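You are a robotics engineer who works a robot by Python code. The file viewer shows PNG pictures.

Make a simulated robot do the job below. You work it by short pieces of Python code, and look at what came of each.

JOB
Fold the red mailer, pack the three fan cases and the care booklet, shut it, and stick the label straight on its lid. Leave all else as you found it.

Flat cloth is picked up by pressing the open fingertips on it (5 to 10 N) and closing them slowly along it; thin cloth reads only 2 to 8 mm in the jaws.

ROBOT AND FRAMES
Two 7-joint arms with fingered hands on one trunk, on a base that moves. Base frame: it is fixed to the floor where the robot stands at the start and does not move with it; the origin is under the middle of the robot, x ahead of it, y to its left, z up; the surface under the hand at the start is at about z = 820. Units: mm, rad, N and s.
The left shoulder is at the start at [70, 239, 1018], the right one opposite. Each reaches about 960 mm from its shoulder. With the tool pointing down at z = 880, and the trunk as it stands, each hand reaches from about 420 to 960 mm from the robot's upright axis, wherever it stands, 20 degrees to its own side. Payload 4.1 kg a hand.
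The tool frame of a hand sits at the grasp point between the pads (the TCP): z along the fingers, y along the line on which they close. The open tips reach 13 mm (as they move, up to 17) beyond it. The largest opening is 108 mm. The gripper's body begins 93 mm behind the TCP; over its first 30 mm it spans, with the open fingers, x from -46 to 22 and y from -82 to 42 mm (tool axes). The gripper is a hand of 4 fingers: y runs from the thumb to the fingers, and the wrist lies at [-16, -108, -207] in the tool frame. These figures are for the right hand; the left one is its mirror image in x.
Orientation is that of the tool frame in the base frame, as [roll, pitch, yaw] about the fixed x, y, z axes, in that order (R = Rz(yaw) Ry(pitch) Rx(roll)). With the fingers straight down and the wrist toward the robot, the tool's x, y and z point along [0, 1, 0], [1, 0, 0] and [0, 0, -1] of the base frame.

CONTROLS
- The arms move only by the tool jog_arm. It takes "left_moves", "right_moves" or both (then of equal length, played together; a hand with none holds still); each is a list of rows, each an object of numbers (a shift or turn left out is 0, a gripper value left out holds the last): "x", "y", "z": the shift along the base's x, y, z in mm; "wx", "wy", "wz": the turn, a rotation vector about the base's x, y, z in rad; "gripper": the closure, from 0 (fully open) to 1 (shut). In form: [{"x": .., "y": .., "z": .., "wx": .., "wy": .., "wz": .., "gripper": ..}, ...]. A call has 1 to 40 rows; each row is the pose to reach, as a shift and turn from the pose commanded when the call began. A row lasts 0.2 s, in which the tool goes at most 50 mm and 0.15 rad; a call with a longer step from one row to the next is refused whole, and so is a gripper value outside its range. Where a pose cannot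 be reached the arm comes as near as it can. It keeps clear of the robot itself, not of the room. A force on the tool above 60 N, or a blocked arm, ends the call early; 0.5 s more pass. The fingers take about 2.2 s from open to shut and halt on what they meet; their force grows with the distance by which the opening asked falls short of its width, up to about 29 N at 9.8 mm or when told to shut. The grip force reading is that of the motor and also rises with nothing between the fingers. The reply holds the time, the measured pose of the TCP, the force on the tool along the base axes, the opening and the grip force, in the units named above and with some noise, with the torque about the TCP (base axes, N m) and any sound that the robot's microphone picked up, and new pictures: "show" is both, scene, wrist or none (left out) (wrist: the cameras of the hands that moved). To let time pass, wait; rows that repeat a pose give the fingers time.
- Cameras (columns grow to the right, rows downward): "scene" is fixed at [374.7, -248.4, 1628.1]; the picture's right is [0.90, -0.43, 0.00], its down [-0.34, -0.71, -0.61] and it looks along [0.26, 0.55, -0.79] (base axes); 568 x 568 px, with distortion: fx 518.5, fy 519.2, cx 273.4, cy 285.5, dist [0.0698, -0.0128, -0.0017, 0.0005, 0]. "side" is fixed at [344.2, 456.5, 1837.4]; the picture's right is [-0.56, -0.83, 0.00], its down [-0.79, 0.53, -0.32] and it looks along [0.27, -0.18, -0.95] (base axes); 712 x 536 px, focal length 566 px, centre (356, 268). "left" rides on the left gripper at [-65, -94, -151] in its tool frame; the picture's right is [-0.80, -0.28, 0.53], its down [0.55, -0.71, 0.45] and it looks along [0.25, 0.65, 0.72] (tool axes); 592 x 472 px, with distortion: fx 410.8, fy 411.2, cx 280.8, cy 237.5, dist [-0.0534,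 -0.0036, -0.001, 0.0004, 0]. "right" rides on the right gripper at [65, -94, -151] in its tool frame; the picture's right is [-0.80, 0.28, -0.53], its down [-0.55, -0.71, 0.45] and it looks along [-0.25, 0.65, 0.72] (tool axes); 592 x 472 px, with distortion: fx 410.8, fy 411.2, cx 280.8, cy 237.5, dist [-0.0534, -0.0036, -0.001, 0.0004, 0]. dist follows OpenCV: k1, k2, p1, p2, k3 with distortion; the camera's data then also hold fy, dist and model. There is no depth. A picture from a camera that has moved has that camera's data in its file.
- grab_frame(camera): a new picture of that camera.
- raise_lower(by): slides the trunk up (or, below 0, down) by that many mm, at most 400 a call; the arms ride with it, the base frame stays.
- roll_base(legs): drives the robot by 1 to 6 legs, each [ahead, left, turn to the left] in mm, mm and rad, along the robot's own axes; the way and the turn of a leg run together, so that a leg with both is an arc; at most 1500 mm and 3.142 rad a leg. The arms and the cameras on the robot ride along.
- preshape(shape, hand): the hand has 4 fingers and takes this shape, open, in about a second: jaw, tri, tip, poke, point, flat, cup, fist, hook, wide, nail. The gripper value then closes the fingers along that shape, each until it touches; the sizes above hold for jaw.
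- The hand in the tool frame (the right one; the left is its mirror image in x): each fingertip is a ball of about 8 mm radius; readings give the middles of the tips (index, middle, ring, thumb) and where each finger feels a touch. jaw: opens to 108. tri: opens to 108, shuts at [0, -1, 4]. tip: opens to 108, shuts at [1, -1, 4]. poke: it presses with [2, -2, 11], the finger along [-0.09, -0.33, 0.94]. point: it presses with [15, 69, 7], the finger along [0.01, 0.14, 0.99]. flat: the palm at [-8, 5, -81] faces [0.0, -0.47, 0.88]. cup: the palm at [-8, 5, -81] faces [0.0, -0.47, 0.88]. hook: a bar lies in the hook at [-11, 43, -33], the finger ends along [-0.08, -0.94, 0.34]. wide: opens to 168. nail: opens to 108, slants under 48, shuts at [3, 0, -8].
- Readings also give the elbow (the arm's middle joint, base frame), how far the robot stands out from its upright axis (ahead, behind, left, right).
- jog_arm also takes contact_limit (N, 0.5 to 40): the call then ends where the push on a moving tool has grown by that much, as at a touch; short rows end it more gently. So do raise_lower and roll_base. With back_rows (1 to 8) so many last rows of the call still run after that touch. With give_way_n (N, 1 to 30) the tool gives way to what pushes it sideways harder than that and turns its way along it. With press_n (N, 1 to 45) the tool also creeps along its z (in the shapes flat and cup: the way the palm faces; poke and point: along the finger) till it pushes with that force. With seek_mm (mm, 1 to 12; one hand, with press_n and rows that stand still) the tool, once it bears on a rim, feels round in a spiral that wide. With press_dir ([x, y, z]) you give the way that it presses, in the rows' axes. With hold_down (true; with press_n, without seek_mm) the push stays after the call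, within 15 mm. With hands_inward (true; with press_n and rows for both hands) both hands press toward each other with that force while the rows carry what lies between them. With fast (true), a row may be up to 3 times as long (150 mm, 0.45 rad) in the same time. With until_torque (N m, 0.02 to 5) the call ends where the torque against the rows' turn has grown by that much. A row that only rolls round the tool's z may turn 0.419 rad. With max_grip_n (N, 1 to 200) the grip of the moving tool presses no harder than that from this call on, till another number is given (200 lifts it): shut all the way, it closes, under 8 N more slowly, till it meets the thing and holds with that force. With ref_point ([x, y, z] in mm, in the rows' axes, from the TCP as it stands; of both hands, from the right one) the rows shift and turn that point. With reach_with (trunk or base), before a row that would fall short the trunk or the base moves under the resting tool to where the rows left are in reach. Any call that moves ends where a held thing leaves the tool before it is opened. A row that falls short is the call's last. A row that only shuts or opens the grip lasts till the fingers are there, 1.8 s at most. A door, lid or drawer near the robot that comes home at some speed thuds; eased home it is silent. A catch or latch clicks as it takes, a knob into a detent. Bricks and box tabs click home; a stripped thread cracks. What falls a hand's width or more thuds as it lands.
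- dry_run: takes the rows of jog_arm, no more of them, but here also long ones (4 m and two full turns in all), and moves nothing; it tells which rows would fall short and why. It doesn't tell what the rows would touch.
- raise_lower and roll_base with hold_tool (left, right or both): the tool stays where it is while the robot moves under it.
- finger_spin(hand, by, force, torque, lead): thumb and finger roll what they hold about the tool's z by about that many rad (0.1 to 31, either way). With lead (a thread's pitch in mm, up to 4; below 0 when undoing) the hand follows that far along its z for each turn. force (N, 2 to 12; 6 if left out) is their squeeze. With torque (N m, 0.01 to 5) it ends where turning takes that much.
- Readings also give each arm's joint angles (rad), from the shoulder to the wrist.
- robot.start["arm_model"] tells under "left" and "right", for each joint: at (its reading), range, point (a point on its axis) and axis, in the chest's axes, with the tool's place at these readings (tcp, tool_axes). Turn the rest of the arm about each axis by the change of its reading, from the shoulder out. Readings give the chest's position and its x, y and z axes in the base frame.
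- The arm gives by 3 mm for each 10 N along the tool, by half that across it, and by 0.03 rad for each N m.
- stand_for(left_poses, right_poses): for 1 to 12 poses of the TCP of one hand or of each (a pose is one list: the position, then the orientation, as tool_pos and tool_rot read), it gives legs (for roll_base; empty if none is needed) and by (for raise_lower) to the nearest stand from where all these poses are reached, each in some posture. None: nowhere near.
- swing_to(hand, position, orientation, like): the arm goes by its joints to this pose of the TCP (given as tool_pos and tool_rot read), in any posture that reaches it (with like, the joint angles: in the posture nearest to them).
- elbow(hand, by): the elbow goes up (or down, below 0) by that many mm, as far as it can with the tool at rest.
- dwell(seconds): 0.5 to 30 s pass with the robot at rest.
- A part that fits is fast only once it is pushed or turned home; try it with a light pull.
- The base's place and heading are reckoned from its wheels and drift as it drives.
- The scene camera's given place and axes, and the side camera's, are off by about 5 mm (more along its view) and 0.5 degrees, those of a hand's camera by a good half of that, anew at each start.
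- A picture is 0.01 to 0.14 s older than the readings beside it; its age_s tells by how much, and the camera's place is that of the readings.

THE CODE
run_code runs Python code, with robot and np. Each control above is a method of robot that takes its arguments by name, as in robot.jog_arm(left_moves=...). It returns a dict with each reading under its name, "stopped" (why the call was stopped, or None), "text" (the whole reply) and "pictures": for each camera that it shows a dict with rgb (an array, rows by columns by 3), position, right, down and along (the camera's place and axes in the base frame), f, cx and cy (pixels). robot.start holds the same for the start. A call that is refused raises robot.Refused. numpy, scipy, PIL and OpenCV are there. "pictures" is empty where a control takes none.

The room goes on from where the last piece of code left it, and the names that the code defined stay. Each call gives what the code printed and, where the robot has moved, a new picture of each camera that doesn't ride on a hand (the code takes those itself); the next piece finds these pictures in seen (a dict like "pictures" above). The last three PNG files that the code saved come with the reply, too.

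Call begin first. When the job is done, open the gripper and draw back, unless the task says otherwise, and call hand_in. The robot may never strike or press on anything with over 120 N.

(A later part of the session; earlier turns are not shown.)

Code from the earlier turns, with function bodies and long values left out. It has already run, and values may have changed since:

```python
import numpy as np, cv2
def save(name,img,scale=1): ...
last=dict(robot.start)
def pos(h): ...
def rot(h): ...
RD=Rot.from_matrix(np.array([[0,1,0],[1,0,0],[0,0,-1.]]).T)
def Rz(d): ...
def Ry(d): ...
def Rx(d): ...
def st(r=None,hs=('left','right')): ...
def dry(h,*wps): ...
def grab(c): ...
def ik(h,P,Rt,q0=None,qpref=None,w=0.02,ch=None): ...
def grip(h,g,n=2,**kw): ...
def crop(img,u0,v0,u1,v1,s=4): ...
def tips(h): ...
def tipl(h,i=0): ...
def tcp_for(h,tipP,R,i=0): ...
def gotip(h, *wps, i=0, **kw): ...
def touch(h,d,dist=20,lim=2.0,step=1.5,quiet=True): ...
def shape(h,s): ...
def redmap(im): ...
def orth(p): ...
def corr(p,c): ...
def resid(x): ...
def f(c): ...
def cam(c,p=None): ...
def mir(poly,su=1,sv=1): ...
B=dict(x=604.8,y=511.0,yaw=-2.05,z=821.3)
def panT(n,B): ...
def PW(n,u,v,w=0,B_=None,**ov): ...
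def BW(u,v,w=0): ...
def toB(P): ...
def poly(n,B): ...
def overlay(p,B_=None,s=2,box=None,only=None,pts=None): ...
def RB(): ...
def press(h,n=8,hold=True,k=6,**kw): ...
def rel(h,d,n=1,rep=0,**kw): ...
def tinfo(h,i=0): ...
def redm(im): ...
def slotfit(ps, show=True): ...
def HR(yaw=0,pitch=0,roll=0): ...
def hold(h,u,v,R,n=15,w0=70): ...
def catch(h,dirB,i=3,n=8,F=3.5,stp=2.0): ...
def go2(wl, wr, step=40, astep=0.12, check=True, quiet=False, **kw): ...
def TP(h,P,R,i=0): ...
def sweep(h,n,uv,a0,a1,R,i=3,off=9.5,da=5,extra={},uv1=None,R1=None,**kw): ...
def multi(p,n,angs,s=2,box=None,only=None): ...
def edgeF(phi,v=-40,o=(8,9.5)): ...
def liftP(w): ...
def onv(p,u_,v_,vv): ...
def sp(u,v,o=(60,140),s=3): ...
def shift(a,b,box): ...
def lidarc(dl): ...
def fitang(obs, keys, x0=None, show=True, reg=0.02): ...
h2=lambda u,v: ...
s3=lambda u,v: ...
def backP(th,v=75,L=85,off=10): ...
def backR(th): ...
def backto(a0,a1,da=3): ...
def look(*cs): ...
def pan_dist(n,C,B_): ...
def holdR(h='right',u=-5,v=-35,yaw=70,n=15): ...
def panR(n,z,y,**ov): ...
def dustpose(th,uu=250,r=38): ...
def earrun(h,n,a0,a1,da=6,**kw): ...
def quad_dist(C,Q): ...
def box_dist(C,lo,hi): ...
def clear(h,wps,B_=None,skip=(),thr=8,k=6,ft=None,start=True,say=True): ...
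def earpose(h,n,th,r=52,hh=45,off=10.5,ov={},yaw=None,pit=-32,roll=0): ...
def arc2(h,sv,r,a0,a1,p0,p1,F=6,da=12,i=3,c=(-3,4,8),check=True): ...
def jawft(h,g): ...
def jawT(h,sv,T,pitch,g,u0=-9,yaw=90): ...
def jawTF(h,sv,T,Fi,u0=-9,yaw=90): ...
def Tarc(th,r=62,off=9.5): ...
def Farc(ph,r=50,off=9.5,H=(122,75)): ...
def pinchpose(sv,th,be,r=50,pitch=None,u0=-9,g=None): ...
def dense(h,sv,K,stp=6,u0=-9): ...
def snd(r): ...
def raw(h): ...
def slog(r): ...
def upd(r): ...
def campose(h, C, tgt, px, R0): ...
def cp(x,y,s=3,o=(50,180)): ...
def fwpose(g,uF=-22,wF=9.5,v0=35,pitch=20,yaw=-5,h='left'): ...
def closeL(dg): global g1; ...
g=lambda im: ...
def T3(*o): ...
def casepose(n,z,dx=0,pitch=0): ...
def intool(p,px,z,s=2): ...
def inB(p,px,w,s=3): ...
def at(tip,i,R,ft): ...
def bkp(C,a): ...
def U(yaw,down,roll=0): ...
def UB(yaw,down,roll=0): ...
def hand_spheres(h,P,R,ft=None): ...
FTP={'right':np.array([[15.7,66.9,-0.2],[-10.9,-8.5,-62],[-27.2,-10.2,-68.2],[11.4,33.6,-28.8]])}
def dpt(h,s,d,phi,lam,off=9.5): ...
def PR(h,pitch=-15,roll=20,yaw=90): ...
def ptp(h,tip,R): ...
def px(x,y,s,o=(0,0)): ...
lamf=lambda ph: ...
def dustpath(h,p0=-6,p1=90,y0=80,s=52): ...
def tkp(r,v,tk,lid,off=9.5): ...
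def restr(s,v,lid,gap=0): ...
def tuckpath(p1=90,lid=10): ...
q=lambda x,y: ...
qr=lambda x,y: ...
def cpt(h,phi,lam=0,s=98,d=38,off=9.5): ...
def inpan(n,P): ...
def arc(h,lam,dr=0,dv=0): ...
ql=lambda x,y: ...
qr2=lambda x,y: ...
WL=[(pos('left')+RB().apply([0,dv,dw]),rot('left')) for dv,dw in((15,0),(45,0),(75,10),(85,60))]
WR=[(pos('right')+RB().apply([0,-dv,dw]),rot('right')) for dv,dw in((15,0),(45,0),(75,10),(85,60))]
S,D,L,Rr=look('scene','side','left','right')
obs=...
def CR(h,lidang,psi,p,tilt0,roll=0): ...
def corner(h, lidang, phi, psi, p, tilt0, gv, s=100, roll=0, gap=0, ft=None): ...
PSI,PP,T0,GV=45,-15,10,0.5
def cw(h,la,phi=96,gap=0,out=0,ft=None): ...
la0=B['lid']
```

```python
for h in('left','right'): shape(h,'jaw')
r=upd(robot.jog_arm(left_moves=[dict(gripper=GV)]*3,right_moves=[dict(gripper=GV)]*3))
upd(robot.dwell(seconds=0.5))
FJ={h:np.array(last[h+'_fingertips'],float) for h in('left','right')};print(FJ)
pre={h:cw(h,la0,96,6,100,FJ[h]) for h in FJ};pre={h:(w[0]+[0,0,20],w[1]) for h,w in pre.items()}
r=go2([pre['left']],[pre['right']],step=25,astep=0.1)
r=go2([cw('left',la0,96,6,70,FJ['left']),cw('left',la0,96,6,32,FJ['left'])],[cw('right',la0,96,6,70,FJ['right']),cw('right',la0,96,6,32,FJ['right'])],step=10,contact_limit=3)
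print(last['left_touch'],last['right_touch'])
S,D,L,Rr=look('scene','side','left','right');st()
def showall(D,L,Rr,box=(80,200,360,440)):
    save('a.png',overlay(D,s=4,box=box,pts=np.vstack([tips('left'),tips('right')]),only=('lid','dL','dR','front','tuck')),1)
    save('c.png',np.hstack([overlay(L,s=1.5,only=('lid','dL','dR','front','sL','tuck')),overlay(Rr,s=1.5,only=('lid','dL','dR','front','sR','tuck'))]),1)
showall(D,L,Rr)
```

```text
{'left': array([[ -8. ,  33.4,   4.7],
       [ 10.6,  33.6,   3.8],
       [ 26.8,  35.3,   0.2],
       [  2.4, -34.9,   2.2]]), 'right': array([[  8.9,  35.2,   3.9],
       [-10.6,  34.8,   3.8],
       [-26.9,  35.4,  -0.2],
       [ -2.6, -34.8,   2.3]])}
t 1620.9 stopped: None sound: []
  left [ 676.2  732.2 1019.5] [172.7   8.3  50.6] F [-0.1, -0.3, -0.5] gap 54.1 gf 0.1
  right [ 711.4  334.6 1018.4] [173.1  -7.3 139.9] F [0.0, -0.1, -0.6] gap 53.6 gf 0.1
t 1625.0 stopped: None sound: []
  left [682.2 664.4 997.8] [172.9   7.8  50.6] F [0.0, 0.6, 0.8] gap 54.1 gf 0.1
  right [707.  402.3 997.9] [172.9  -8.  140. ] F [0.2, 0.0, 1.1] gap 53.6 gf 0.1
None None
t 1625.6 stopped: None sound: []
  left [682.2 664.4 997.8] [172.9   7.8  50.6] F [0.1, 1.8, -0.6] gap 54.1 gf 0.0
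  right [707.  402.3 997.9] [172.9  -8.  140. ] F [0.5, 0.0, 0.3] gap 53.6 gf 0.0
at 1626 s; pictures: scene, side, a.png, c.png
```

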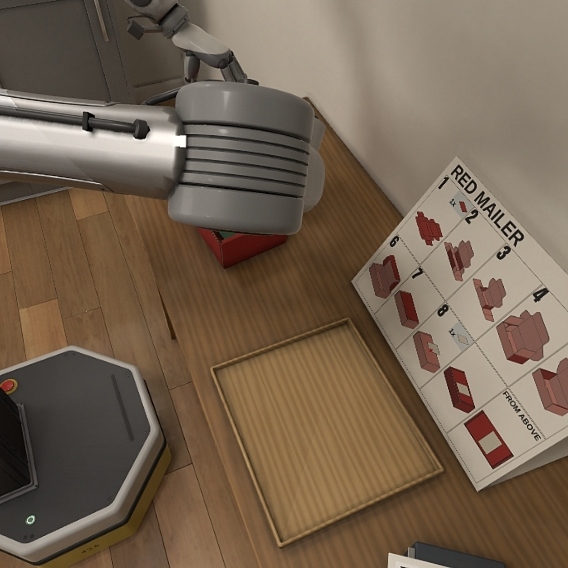

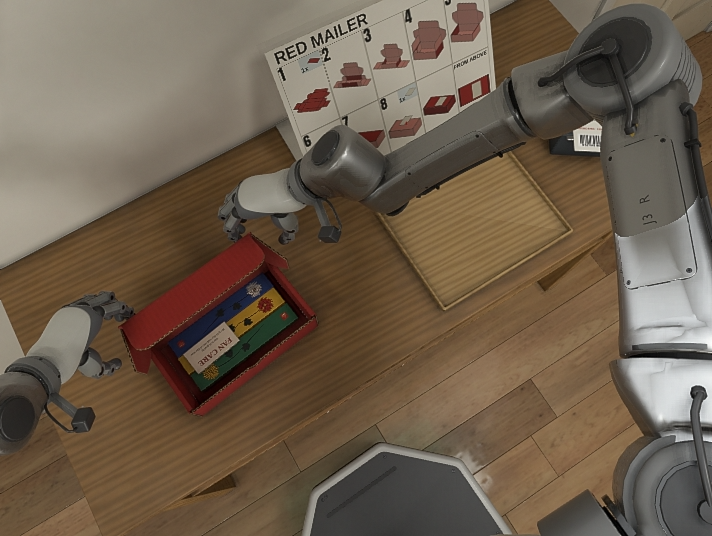

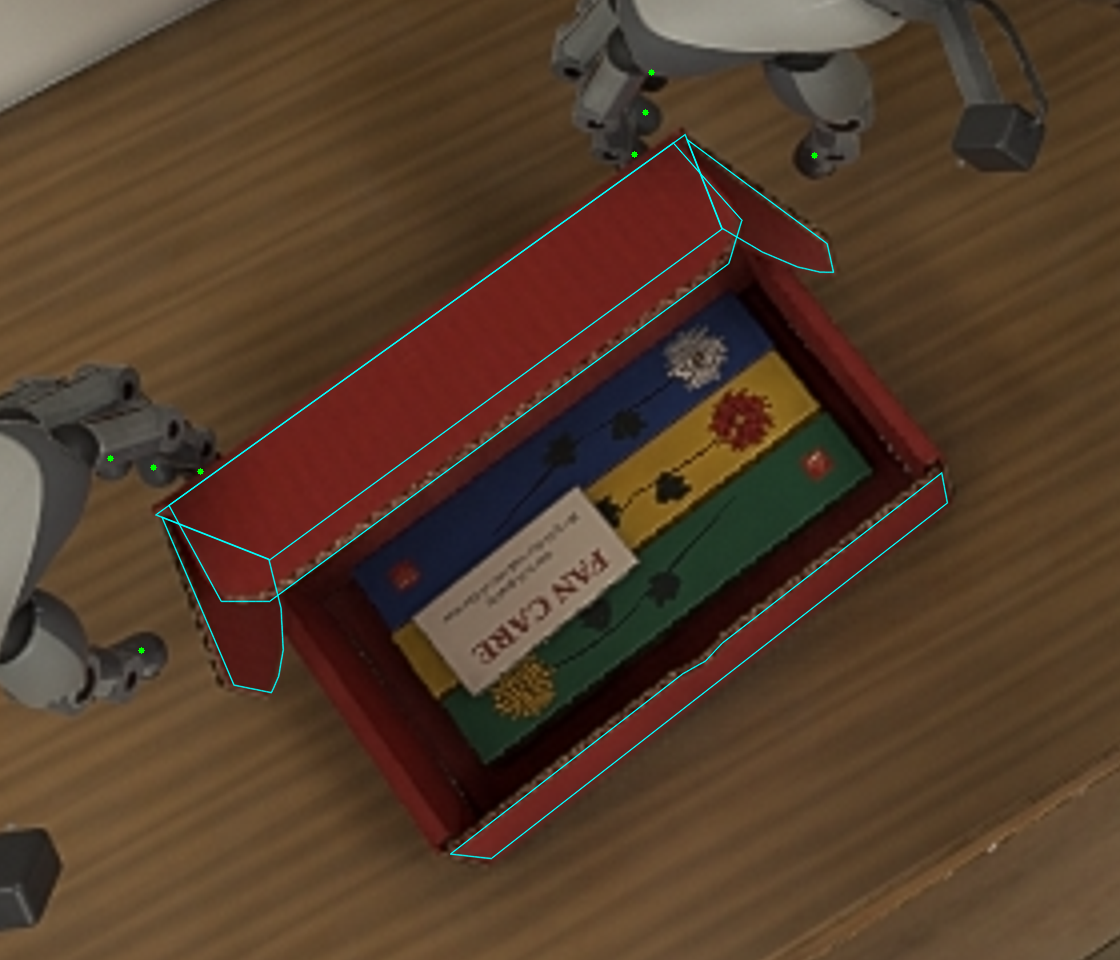

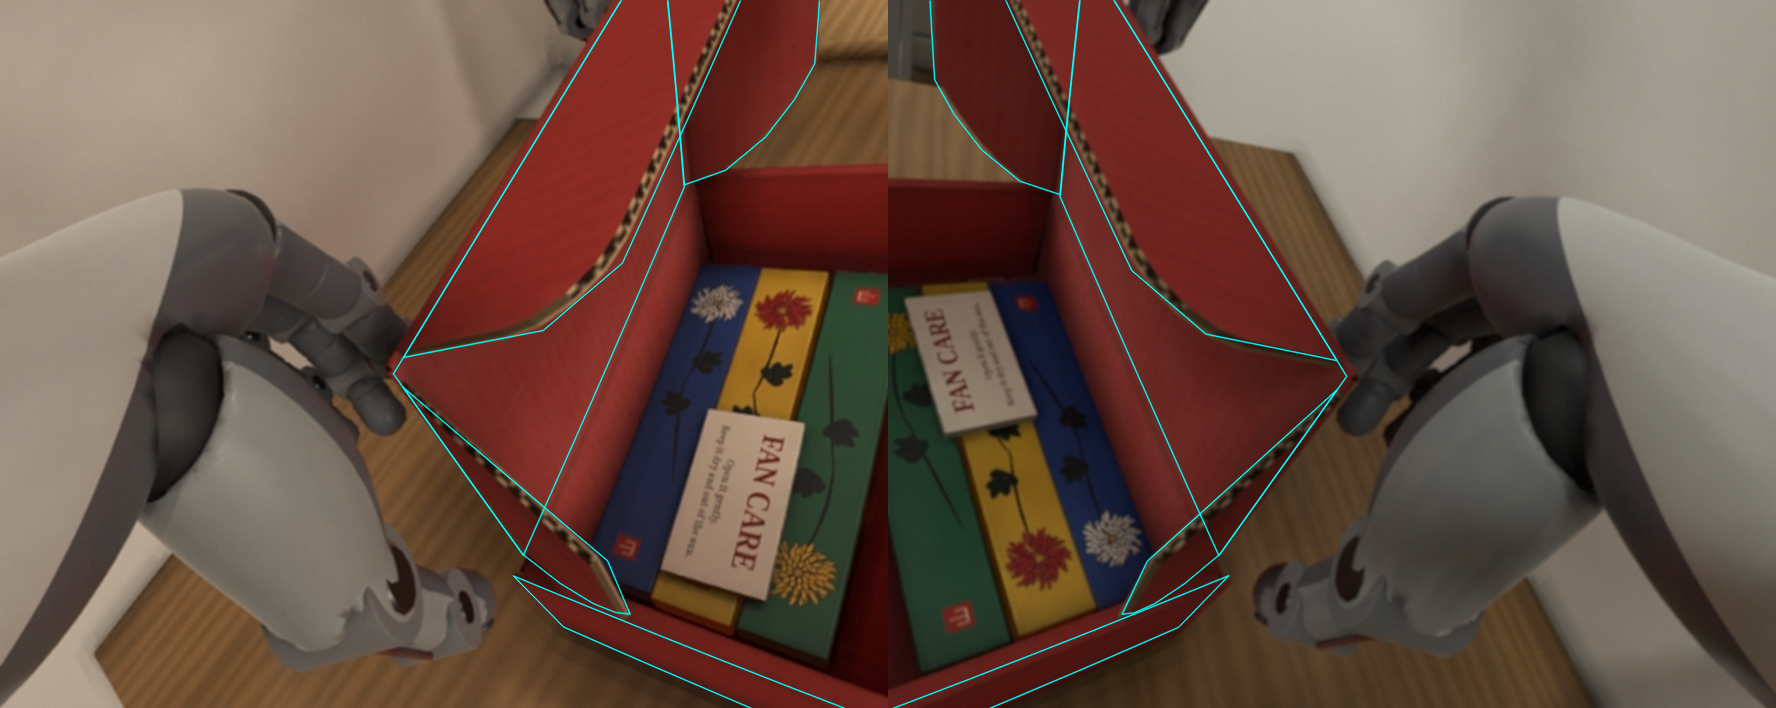

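```python
seq=[(6,16),(5,10),(3,4),(2,0)]
r=go2([cw('left',la0,96,a,b,FJ['left']) for a,b in seq],[cw('right',la0,96,a,b,FJ['right']) for a,b in seq],step=3,contact_limit=8)
print(last['left_touch'],last['right_touch'])
B['dL']=B['dR']=94
S,D,L,Rr=look('scene','side','left','right');st();print(last['left_mean force'],last['right_mean force'])
showall(D,L,Rr)
```

```text
t 1628.9 stopped: None sound: []
  left [681.5 630.2 996.9] [173.    7.9  51. ] F [-0.6, 1.3, 1.4] gap 54.0 gf 0.0
  right [699.4 434.3 997.1] [172.9  -8.1 139.5] F [0.5, -2.3, 0.6] gap 54.2 gf 0.1
[None, None, None, [-1.2, -30.4, 5.0]] [None, None, None, [1.5, -30.7, 4.2]]
t 1629.5 stopped: None sound: []
  left [681.4 630.3 996.6] [173.    7.9  51. ] F [-0.6, 1.7, 0.1] gap 53.7 gf 0.1
  right [699.3 434.4 997.1] [172.9  -8.3 139.5] F [-0.2, -1.7, -0.6] gap 53.6 gf 0.0
[-0.69, 1.97, 0.33] [0.35, -2.34, 0.49]
at 1630 s; pictures: scene, side, a.png, c.png
```

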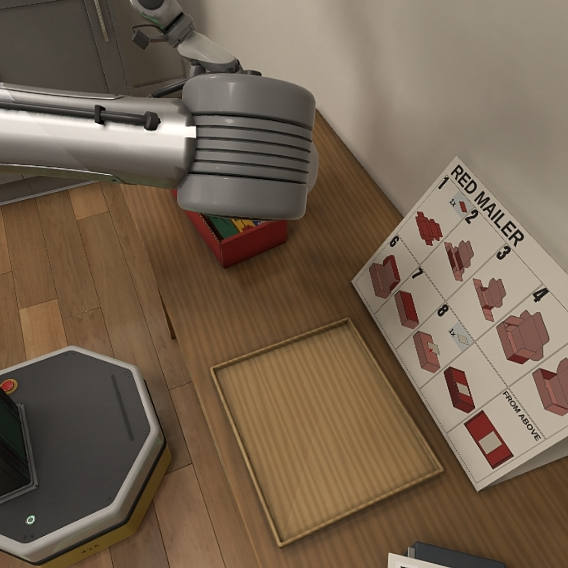

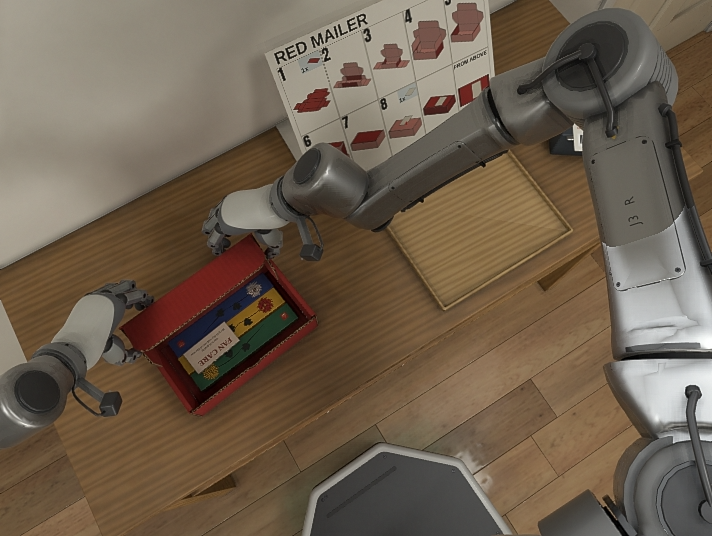

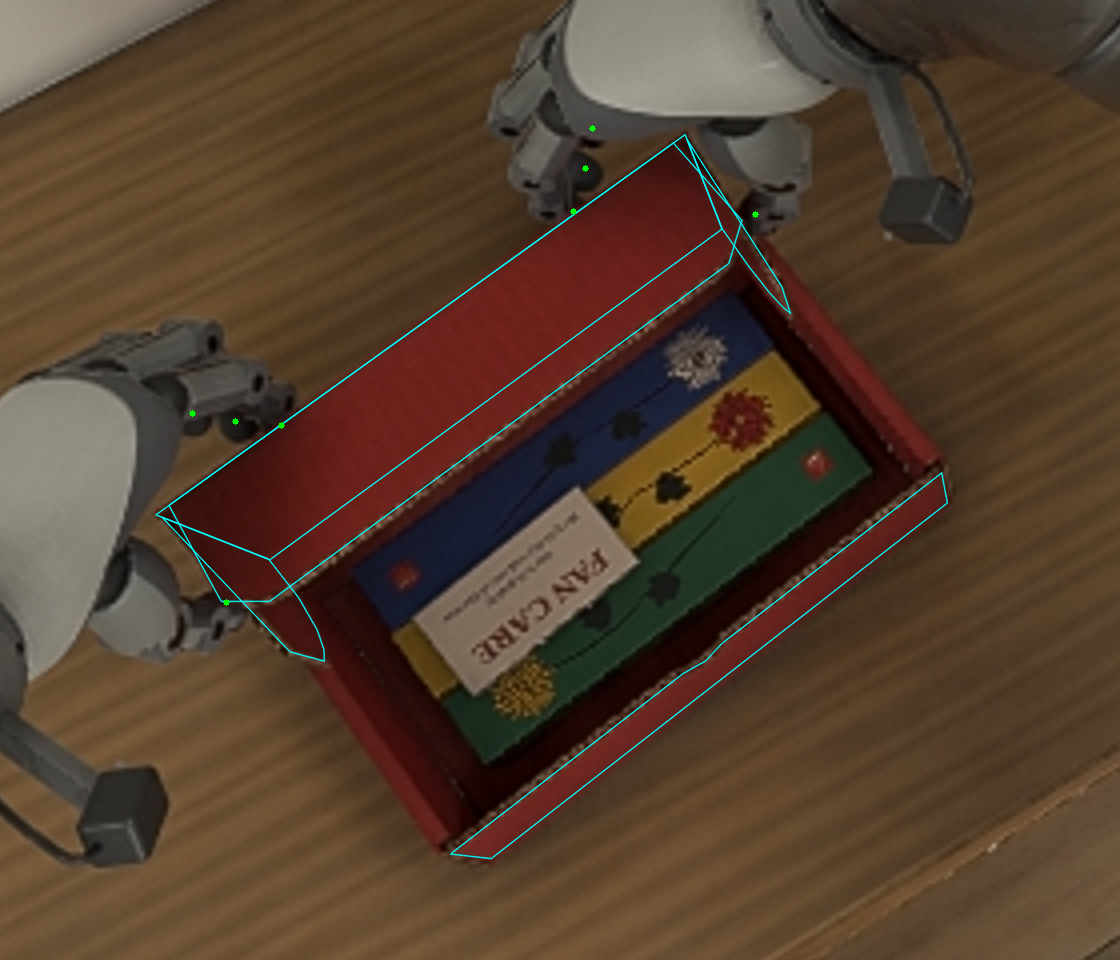

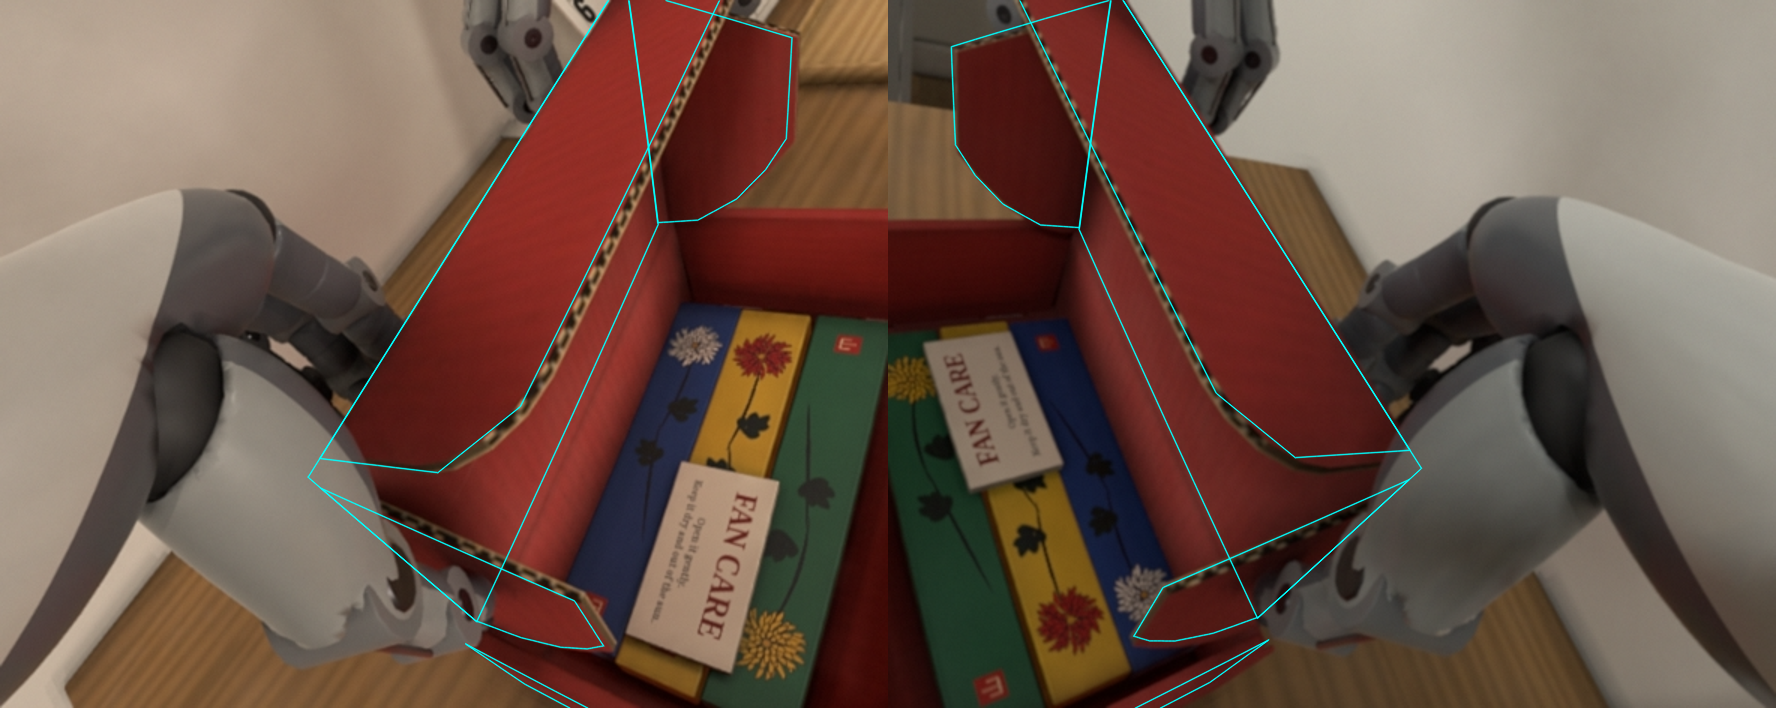

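```python
def swinglid(las,phi=97,lim=10):
    r=go2([cw('left',a,phi,-0.5,0,FJ['left']) for a in las],[cw('right',a,phi,-0.5,0,FJ['right']) for a in las],step=4,astep=0.04,contact_limit=lim)
    print(last['left_touch'],last['right_touch']);return r
r=swinglid([11,15,19,23,27])
B['lid']=26
S,D,L,Rr=look('scene','side','left','right');st();print(last['left_mean force'],last['right_mean force'])
showall(D,L,Rr)
```

```text
t 1632.2 stopped: None sound: []
  left [644.5 625.5 985.7] [158.7  -6.6  50.9] F [1.1, 1.4, 0.8] gap 54.5 gf 0.1
  right [662.4 433.1 984.1] [158.8   6.7 139.9] F [0.1, -1.7, 1.5] gap 54.3 gf 0.0
[[-13.6, 31.7, 3.7], None, None, [-1.7, -30.7, 4.4]] [[13.0, 30.8, 4.4], None, None, [1.2, -30.6, 4.6]]
t 1632.8 stopped: None sound: []
  left [644.3 625.4 985.4] [158.9  -6.6  50.7] F [0.9, 1.6, 1.8] gap 54.1 gf 0.1
  right [662.2 433.8 984.9] [158.7   6.5 140. ] F [-0.7, -1.7, 0.7] gap 54.7 gf 0.0
[0.45, 1.46, 1.7] [0.38, -1.36, 1.33]
at 1633 s; pictures: scene, side, a.png, c.png
```

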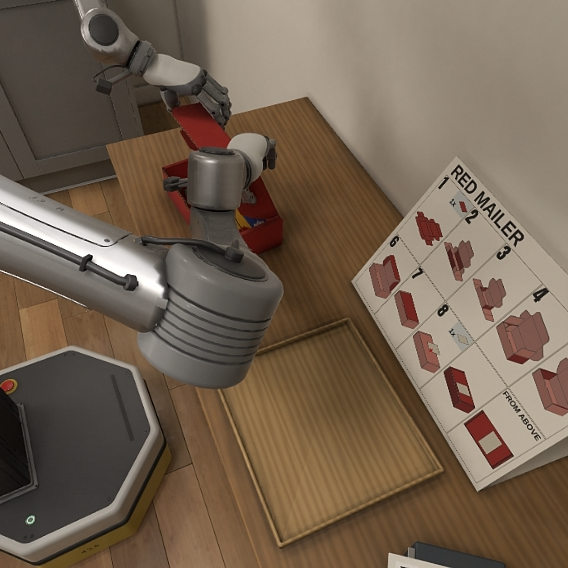

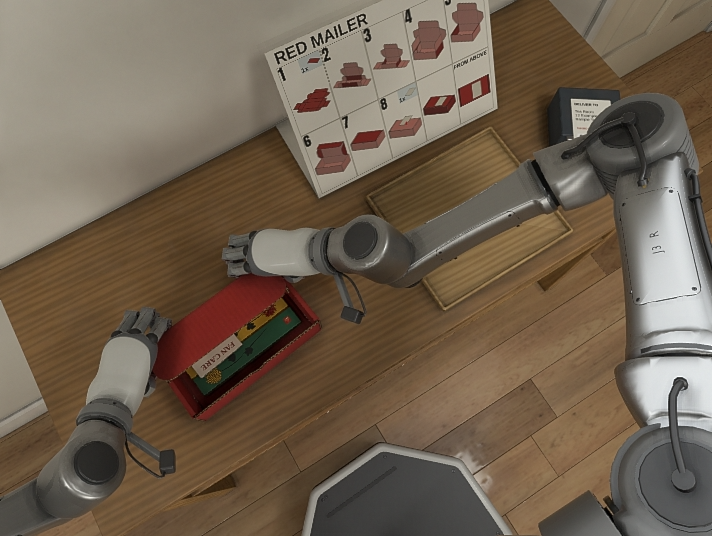

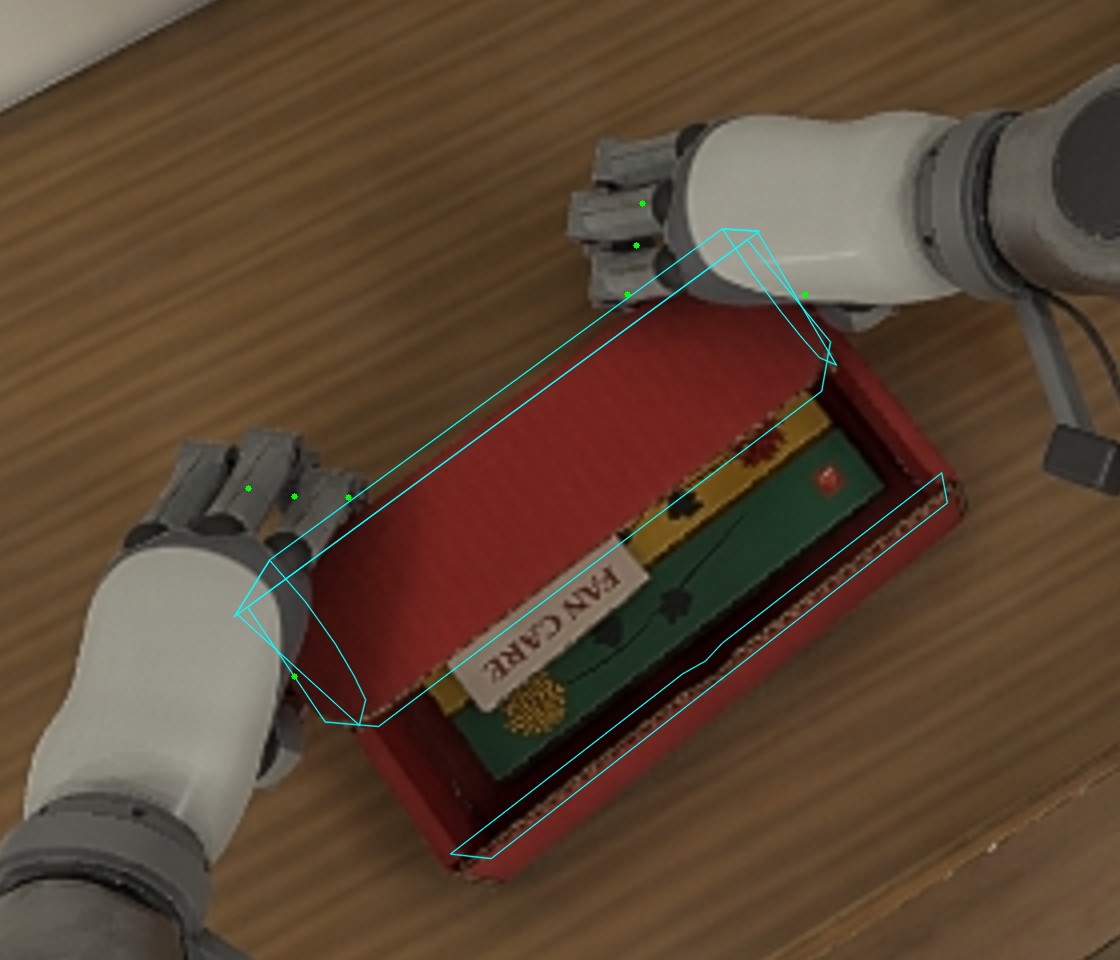

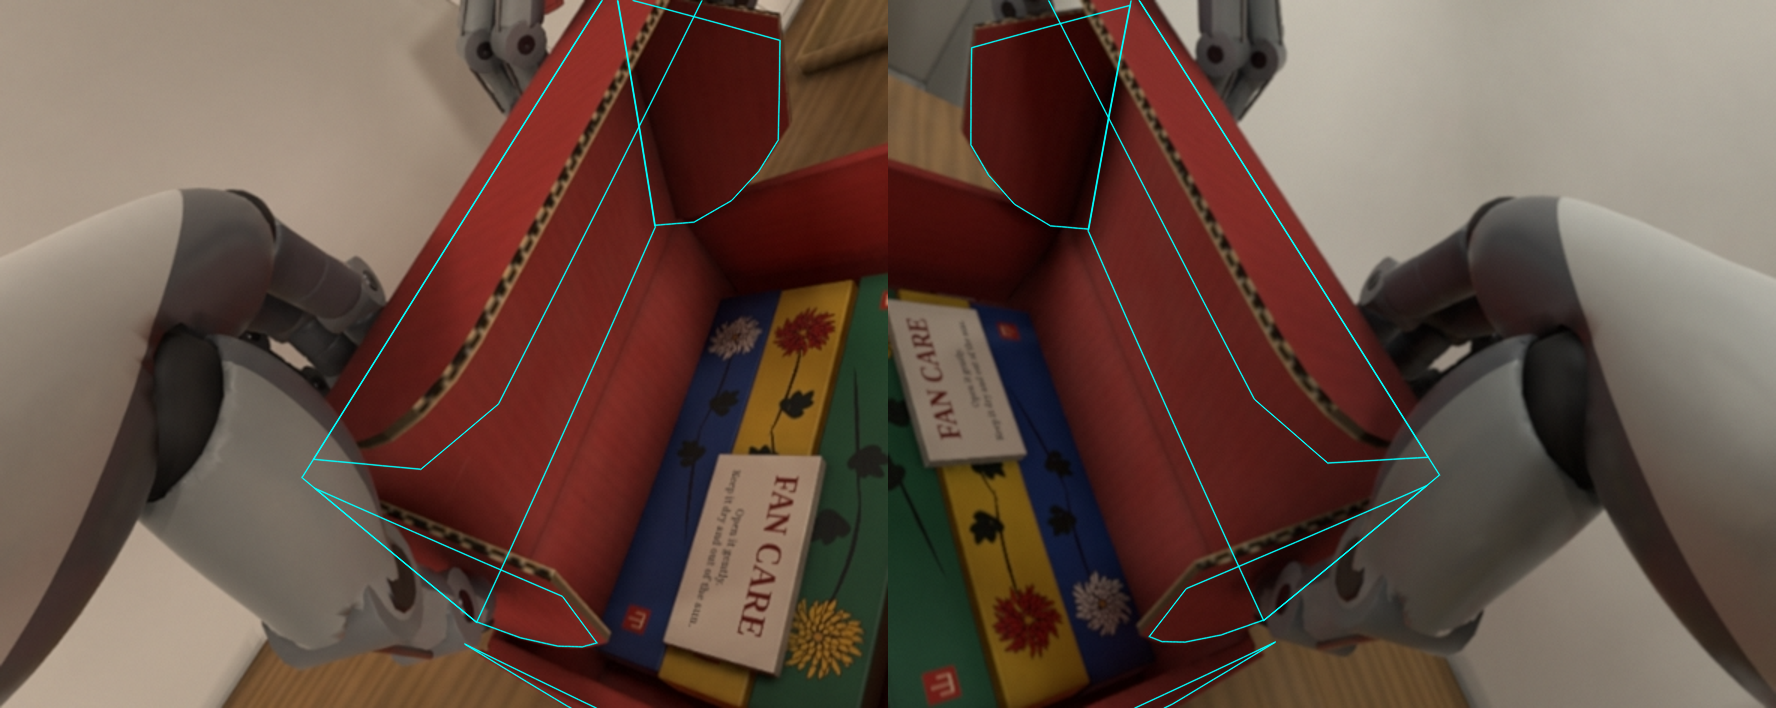

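```python
o3=(80,200)
obs=[(L,'dR',255,-181,q(779,14)),(L,'dR',208,-181,q(789,122)),(L,'dL',255,181,q(553,572)),(L,'dL',208,181,q(608,633)),(L,'lid',144.5,-117.5,q(672,218)),
(Rr,'dL',255,181,qr(974,27)),(Rr,'dL',208,181,qr(963,132)),(Rr,'dR',255,-181,qr(1198,566)),(Rr,'dR',208,-181,qr(1141,628)),(Rr,'lid',144.5,117.5,qr(1071,224)),
(D,'front',-144.5,125.5,px(459,866,4,o3)),(D,'front',-144.5,-125.5,px(958,482,4,o3))]
fitang(obs,['x','y','yaw','lid','dL','dR'])
showall(D,L,Rr)
for h in('left','right'):
    print(h,(inpan('lid',tips(h)[0])-[144.5,0,0]).round(1),(inpan('dL' if h=='left' else 'dR',tips(h)[3])-[144.5,0,0]).round(1))
    clear(h,[(pos(h),rot(h))],ft=FJ[h],skip=('other',),thr=15)
```

```text
{'x': 624.24, 'y': 525.94, 'yaw': 5.24, 'lid': 20.6, 'dL': 95.48, 'dR': 95.93} [1.  1.9 1.  0.4 0.4 0.  1.4 0.9 0.5 1.9 0.4 0.5 0.5 2.7 1.4 1.1 0.  0.  0.3 1.7 2.  2.2 0.2 2.5]
left [100.6  65.7  -8.7] [ 92.8 150.7  -8.2]
clear left {'lid': (-1.6, 'tip0', 0.0), 'tuck': (7.8, 'th', 0.0), 'dL': (-1.4, 'tip3', 0.0)}
right [100.9 -63.8  -8.4] [  92.1 -150.2   -6. ]
clear right {'lid': (-0.8, 'tip0', 1.0), 'tuck': (6.1, 'th', 1.0), 'dR': (-3.1, 'tip3', 0.0)}
at 1633 s; pictures: a.png, c.png
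```

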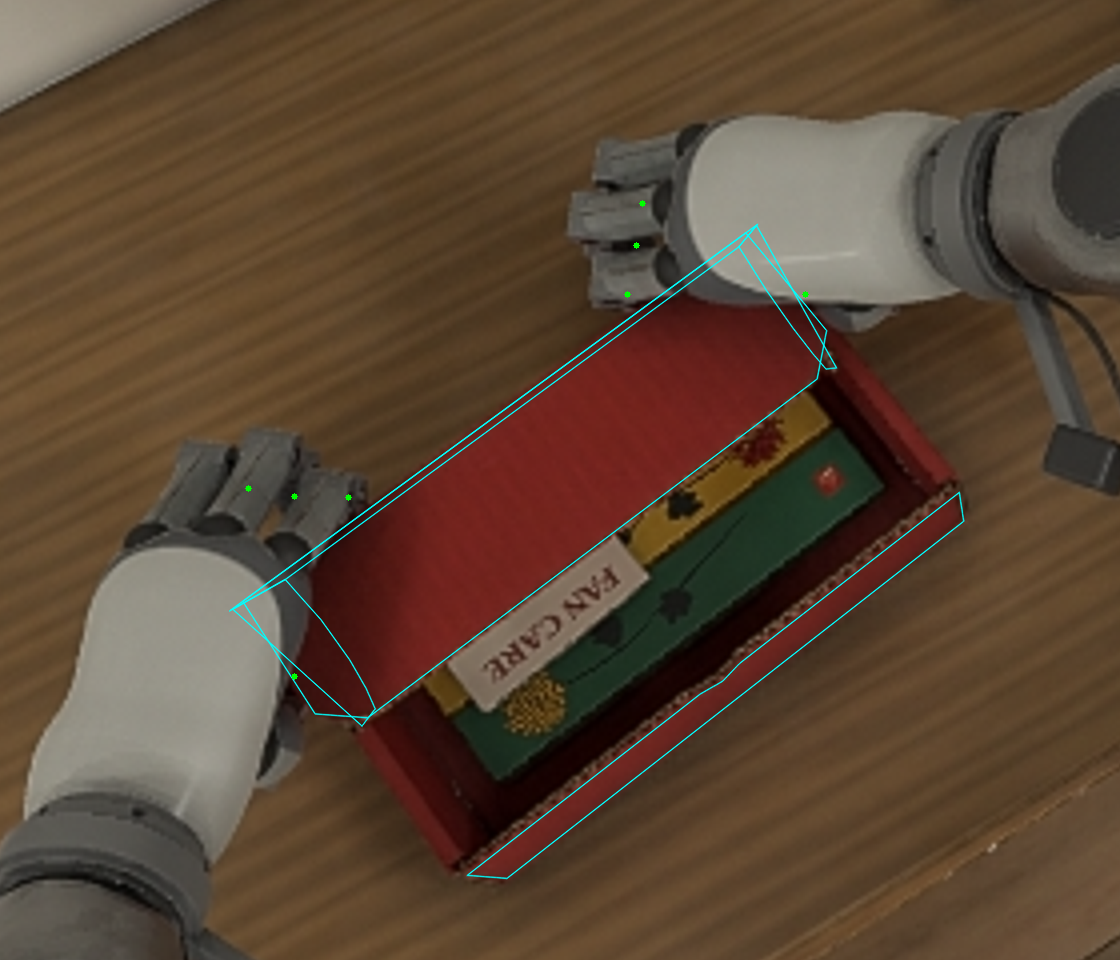

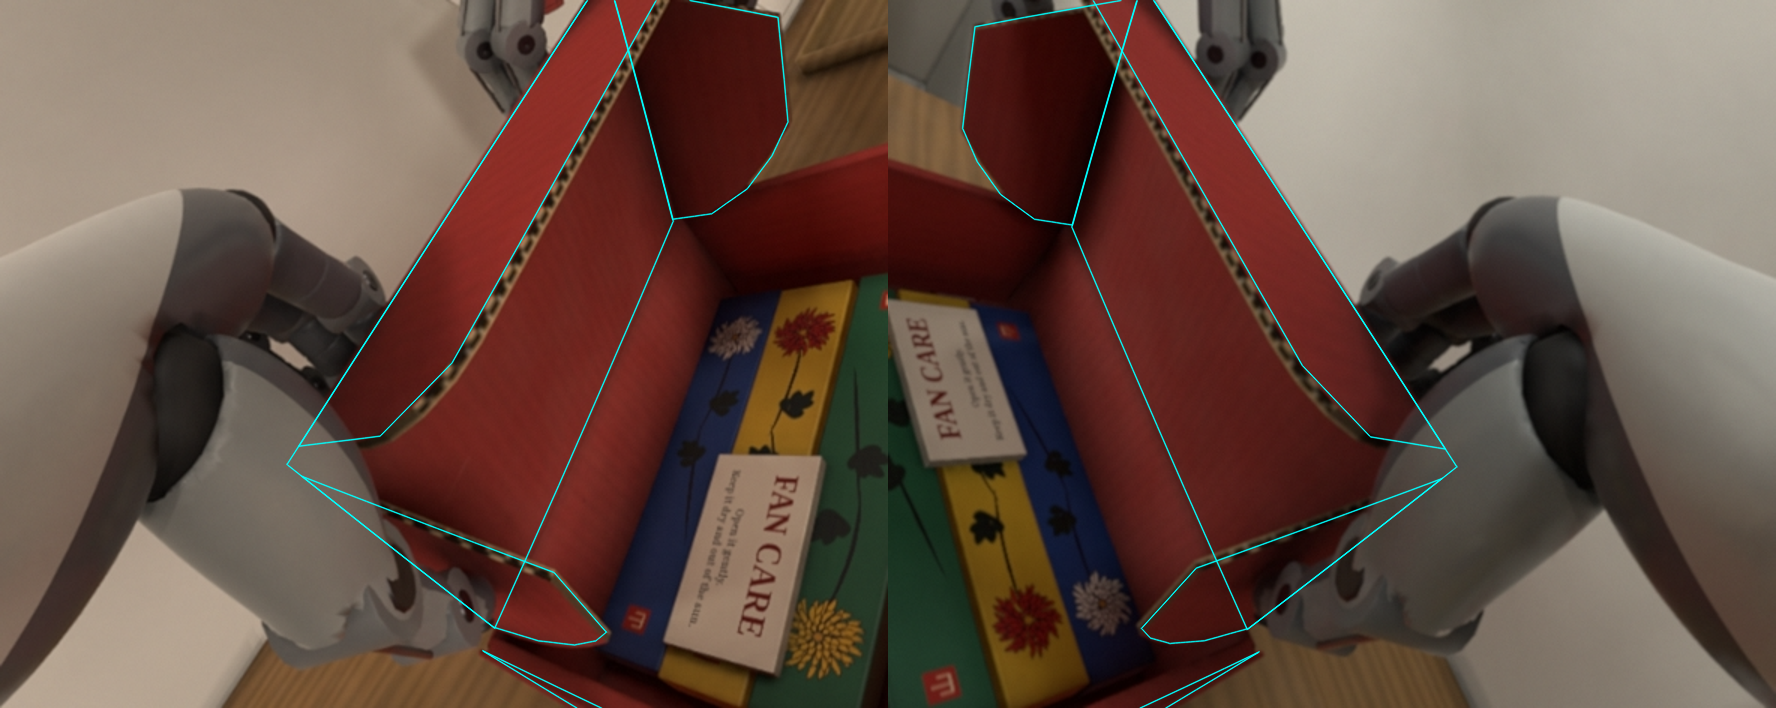

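```python
def arc2(h,lam,dr=0,drot=None,i=0):
    t=tips(h)[i];tb=toB(t);H=toB(PW('lid',144.5,0,0))
    d=tb-H;rr=np.hypot(d[0],d[2]);a=np.arctan2(d[2],d[0])+np.radians(lam)
    t2=BW(H[0]+(rr+dr)*np.cos(a),tb[1],H[2]+(rr+dr)*np.sin(a))
    Q=RB()*Ry(-(lam if drot is None else drot))*RB().inv()
    return (t2+Q.apply(pos(h)-t),Q*rot(h))
lams=[4,8,12,16,20]
r=go2([arc2('left',l,-l*0.12,l*0.75) for l in lams],[arc2('right',l,-l*0.12,l*0.75) for l in lams],step=4,astep=0.04,contact_limit=8)
print(last['left_touch'],last['right_touch'])
B['lid']+=19
S,D,L,Rr=look('scene','side','left','right');st();print(last['left_mean force'],last['right_mean force'])
showall(D,L,Rr)
```

```text
t 1635.3 stopped: None sound: []
  left [616.2 622.4 964. ] [147.1 -16.8  53.2] F [-0.1, 2.4, 1.7] gap 53.5 gf 0.1
  right [632.6 431.4 963. ] [147.2  16.9 137.5] F [0.9, -1.9, 0.8] gap 53.4 gf 0.2
[[-13.2, 29.8, 5.5], None, None, [-1.3, -30.2, 4.8]] [[13.7, 29.6, 5.3], None, None, [0.2, -28.7, 4.9]]
t 1635.9 stopped: None sound: []
  left [616.2 622.3 963.8] [147.3 -16.7  53.2] F [-0.4, 2.4, 2.4] gap 53.5 gf 0.0
  right [633.4 430.3 963.3] [147.3  16.8 137.3] F [1.1, -1.5, -0.6] gap 54.0 gf 0.0
[-0.07, 2.33, 2.1] [0.57, -1.76, 0.96]
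at 1636 s; pictures: scene, side, a.png, c.png
```

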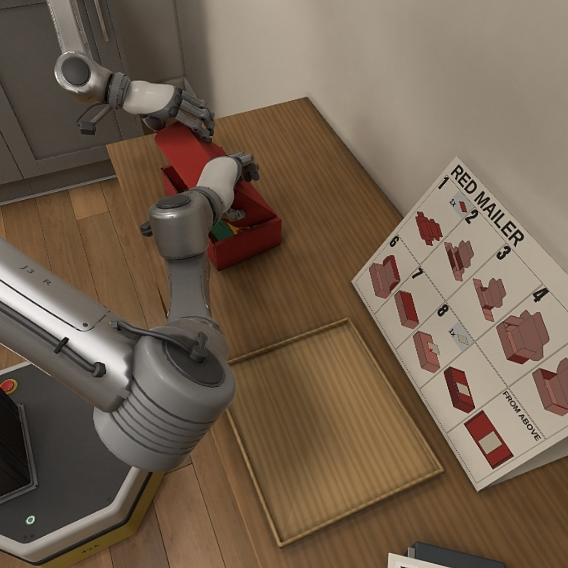

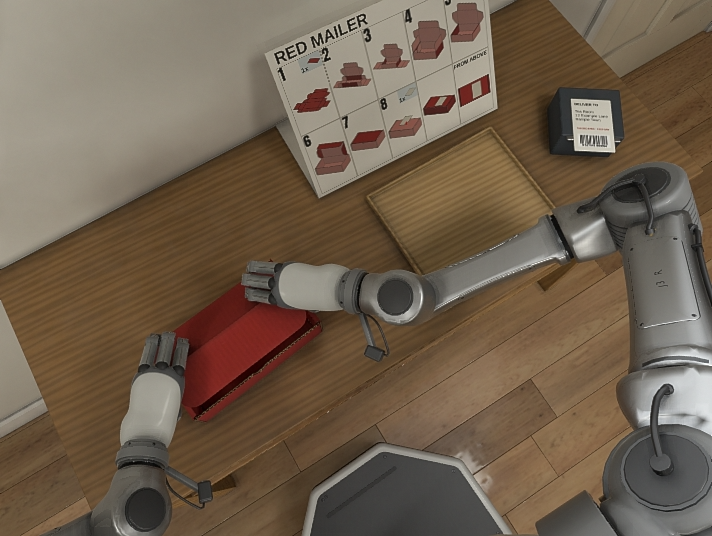

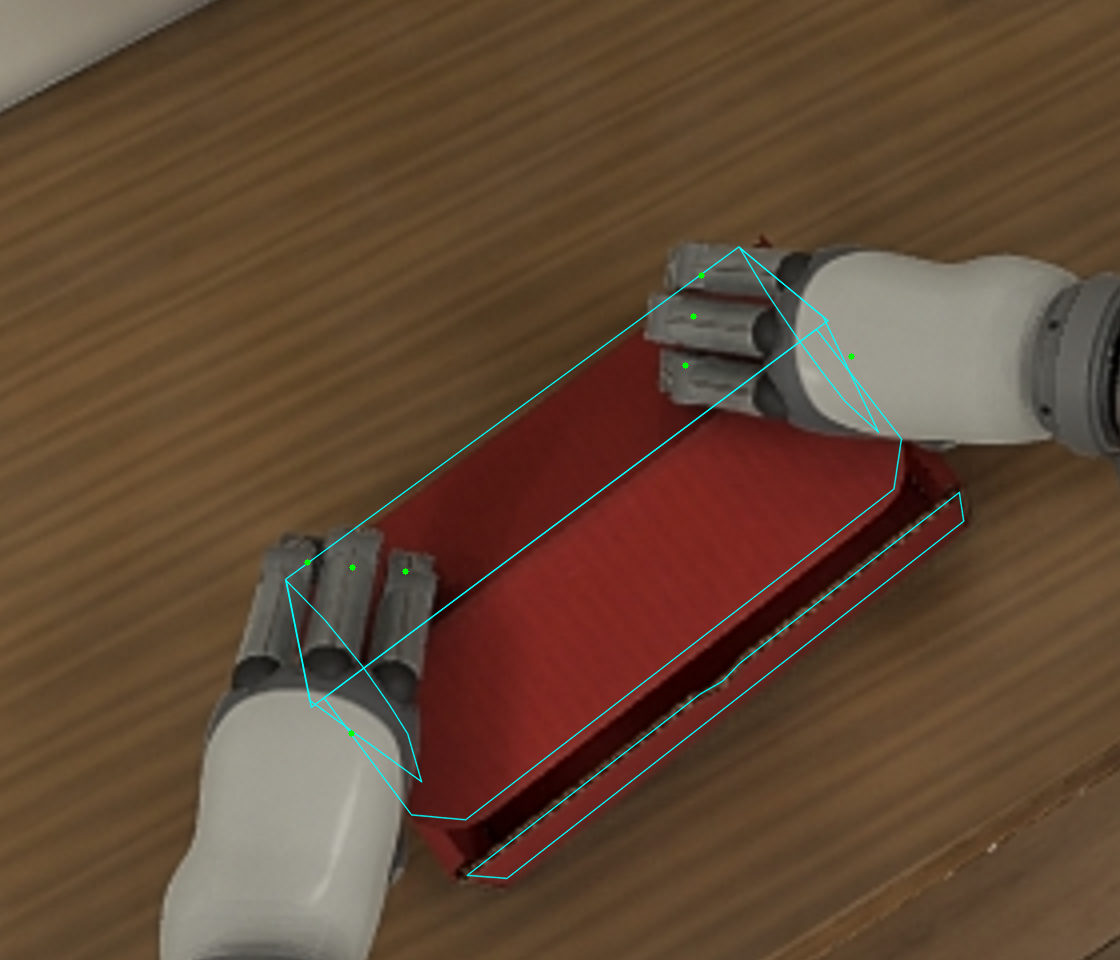

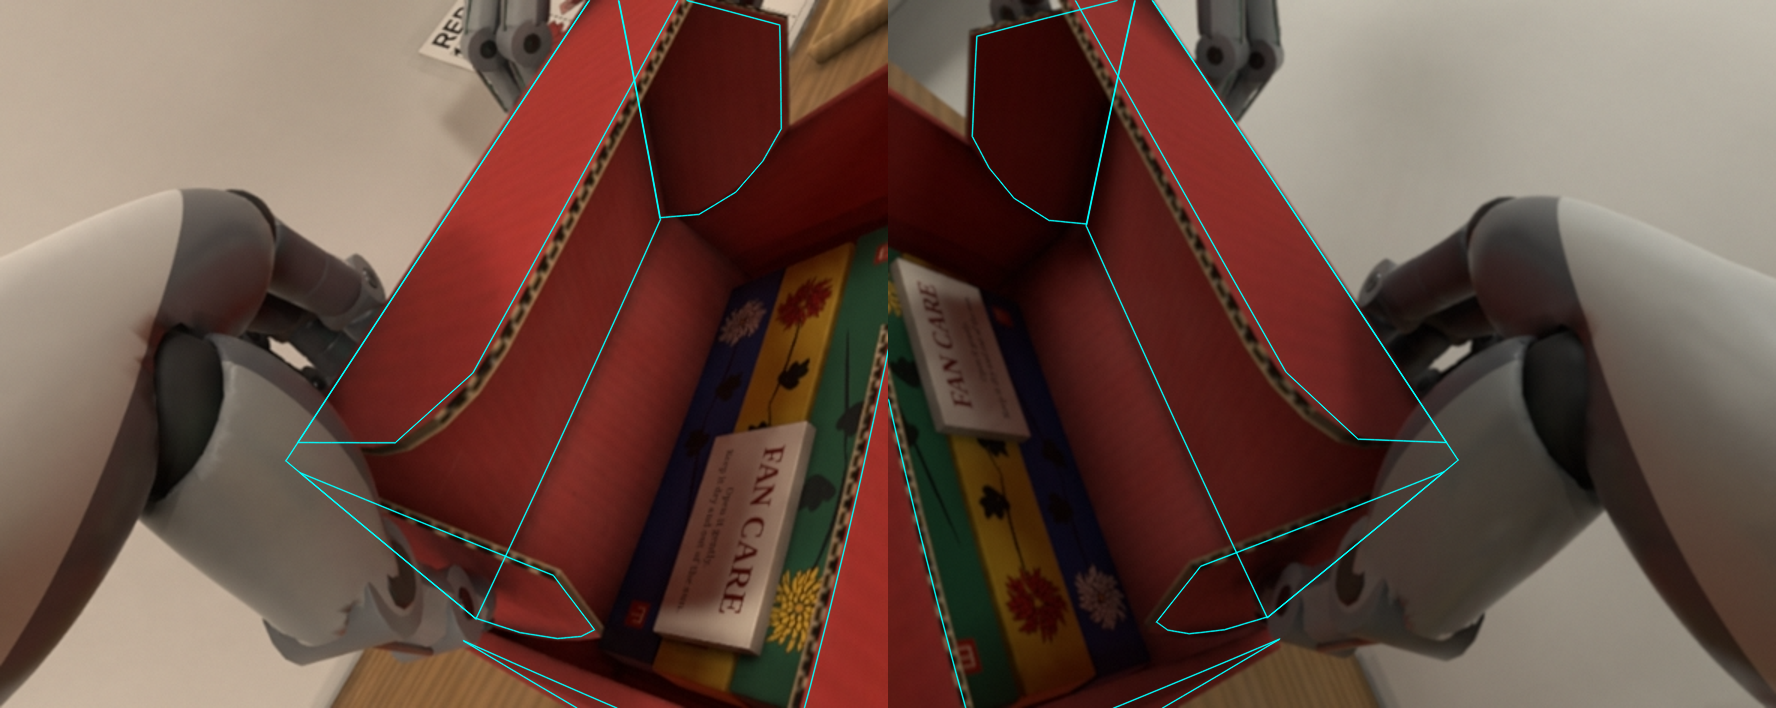

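```python
B['lid']=38.8;B['x']=623
lams=[4,8,12,16,19]
WL=[arc2('left',l,-l*0.05,l*0.8) for l in lams];WR=[arc2('right',l,-l*0.05,l*0.8) for l in lams]
for h,W in(('left',WL),('right',WR)): print(clear(h,W[-1:],{**B,'lid':57.5},ft=FJ[h],start=False,skip=('other',),thr=15,say=False))
r=go2(WL,WR,step=4,astep=0.04,contact_limit=8)
print(last['left_touch'],last['right_touch'])
B['lid']+=18.5
if not r['stopped']:
    r=go2([(pos('left')+RB().apply([0,12,0]),None)],[(pos('right')+RB().apply([0,-12,0]),None)],step=3)
print(last['left_touch'],last['right_touch'])
B['dL']=B['dR']=89.5
S,D,L,Rr=look('scene','side','left','right');st();print(last['left_mean force'],last['right_mean force'])
showall(D,L,Rr)
```

```text
{'lid': (-4.7, 'tip0', 1.0), 'tuck': (8.3, 'th', 0.0), 'efL': (13.6, 'tip3', 1.0), 'dL': (-1.8, 'tip3', 0.0), 'sL': (10.7, 'tip3', 1.0), 'rL': (9.8, 'tip3', 1.0), 'iL': (9.8, 'tip3', 1.0)}
{'lid': (-4.6, 'tip0', 0.0), 'tuck': (7.8, 'th', 0.0), 'efR': (13.1, 'tip3', 0.0), 'dR': (-1.8, 'tip3', 0.0), 'sR': (10.3, 'tip3', 0.0), 'rR': (9.3, 'tip3', 0.0), 'iR': (9.3, 'tip3', 0.0)}
t 1638.3 stopped: None sound: []
  left [596.6 620.8 936.4] [134.8 -26.6  57.9] F [1.0, 1.1, 2.1] gap 54.2 gf 0.0
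  right [614.4 427.  937. ] [134.8  26.9 132.5] F [0.9, -0.5, 0.7] gap 54.0 gf 0.2
[[-11.8, 30.5, 4.8], None, None, [-1.3, -30.2, 3.4]] [[13.1, 30.0, 5.0], None, None, [2.6, -29.2, 4.6]]
t 1640.3 stopped: None sound: []
  left [594.9 633.5 936.5] [134.8 -26.5  57.8] F [-0.5, -0.3, 1.3] gap 53.1 gf 0.1
  right [614.9 416.8 936.4] [134.9  26.9 132.5] F [0.6, -0.5, 0.1] gap 53.3 gf 0.1
[[-12.5, 28.5, 6.2], None, None, None] [[12.8, 28.2, 4.5], None, None, None]
t 1640.9 stopped: None sound: []
  left [595.4 633.8 936.2] [134.9 -26.5  57.8] F [0.9, -0.8, 1.4] gap 54.0 gf 0.1
  right [614.8 416.9 936.3] [135.   26.8 132.6] F [0.5, -0.6, 0.4] gap 53.3 gf 0.0
[0.74, -0.21, 1.54] [0.59, 0.2, 0.75]
at 1641 s; pictures: scene, side, a.png, c.png
```

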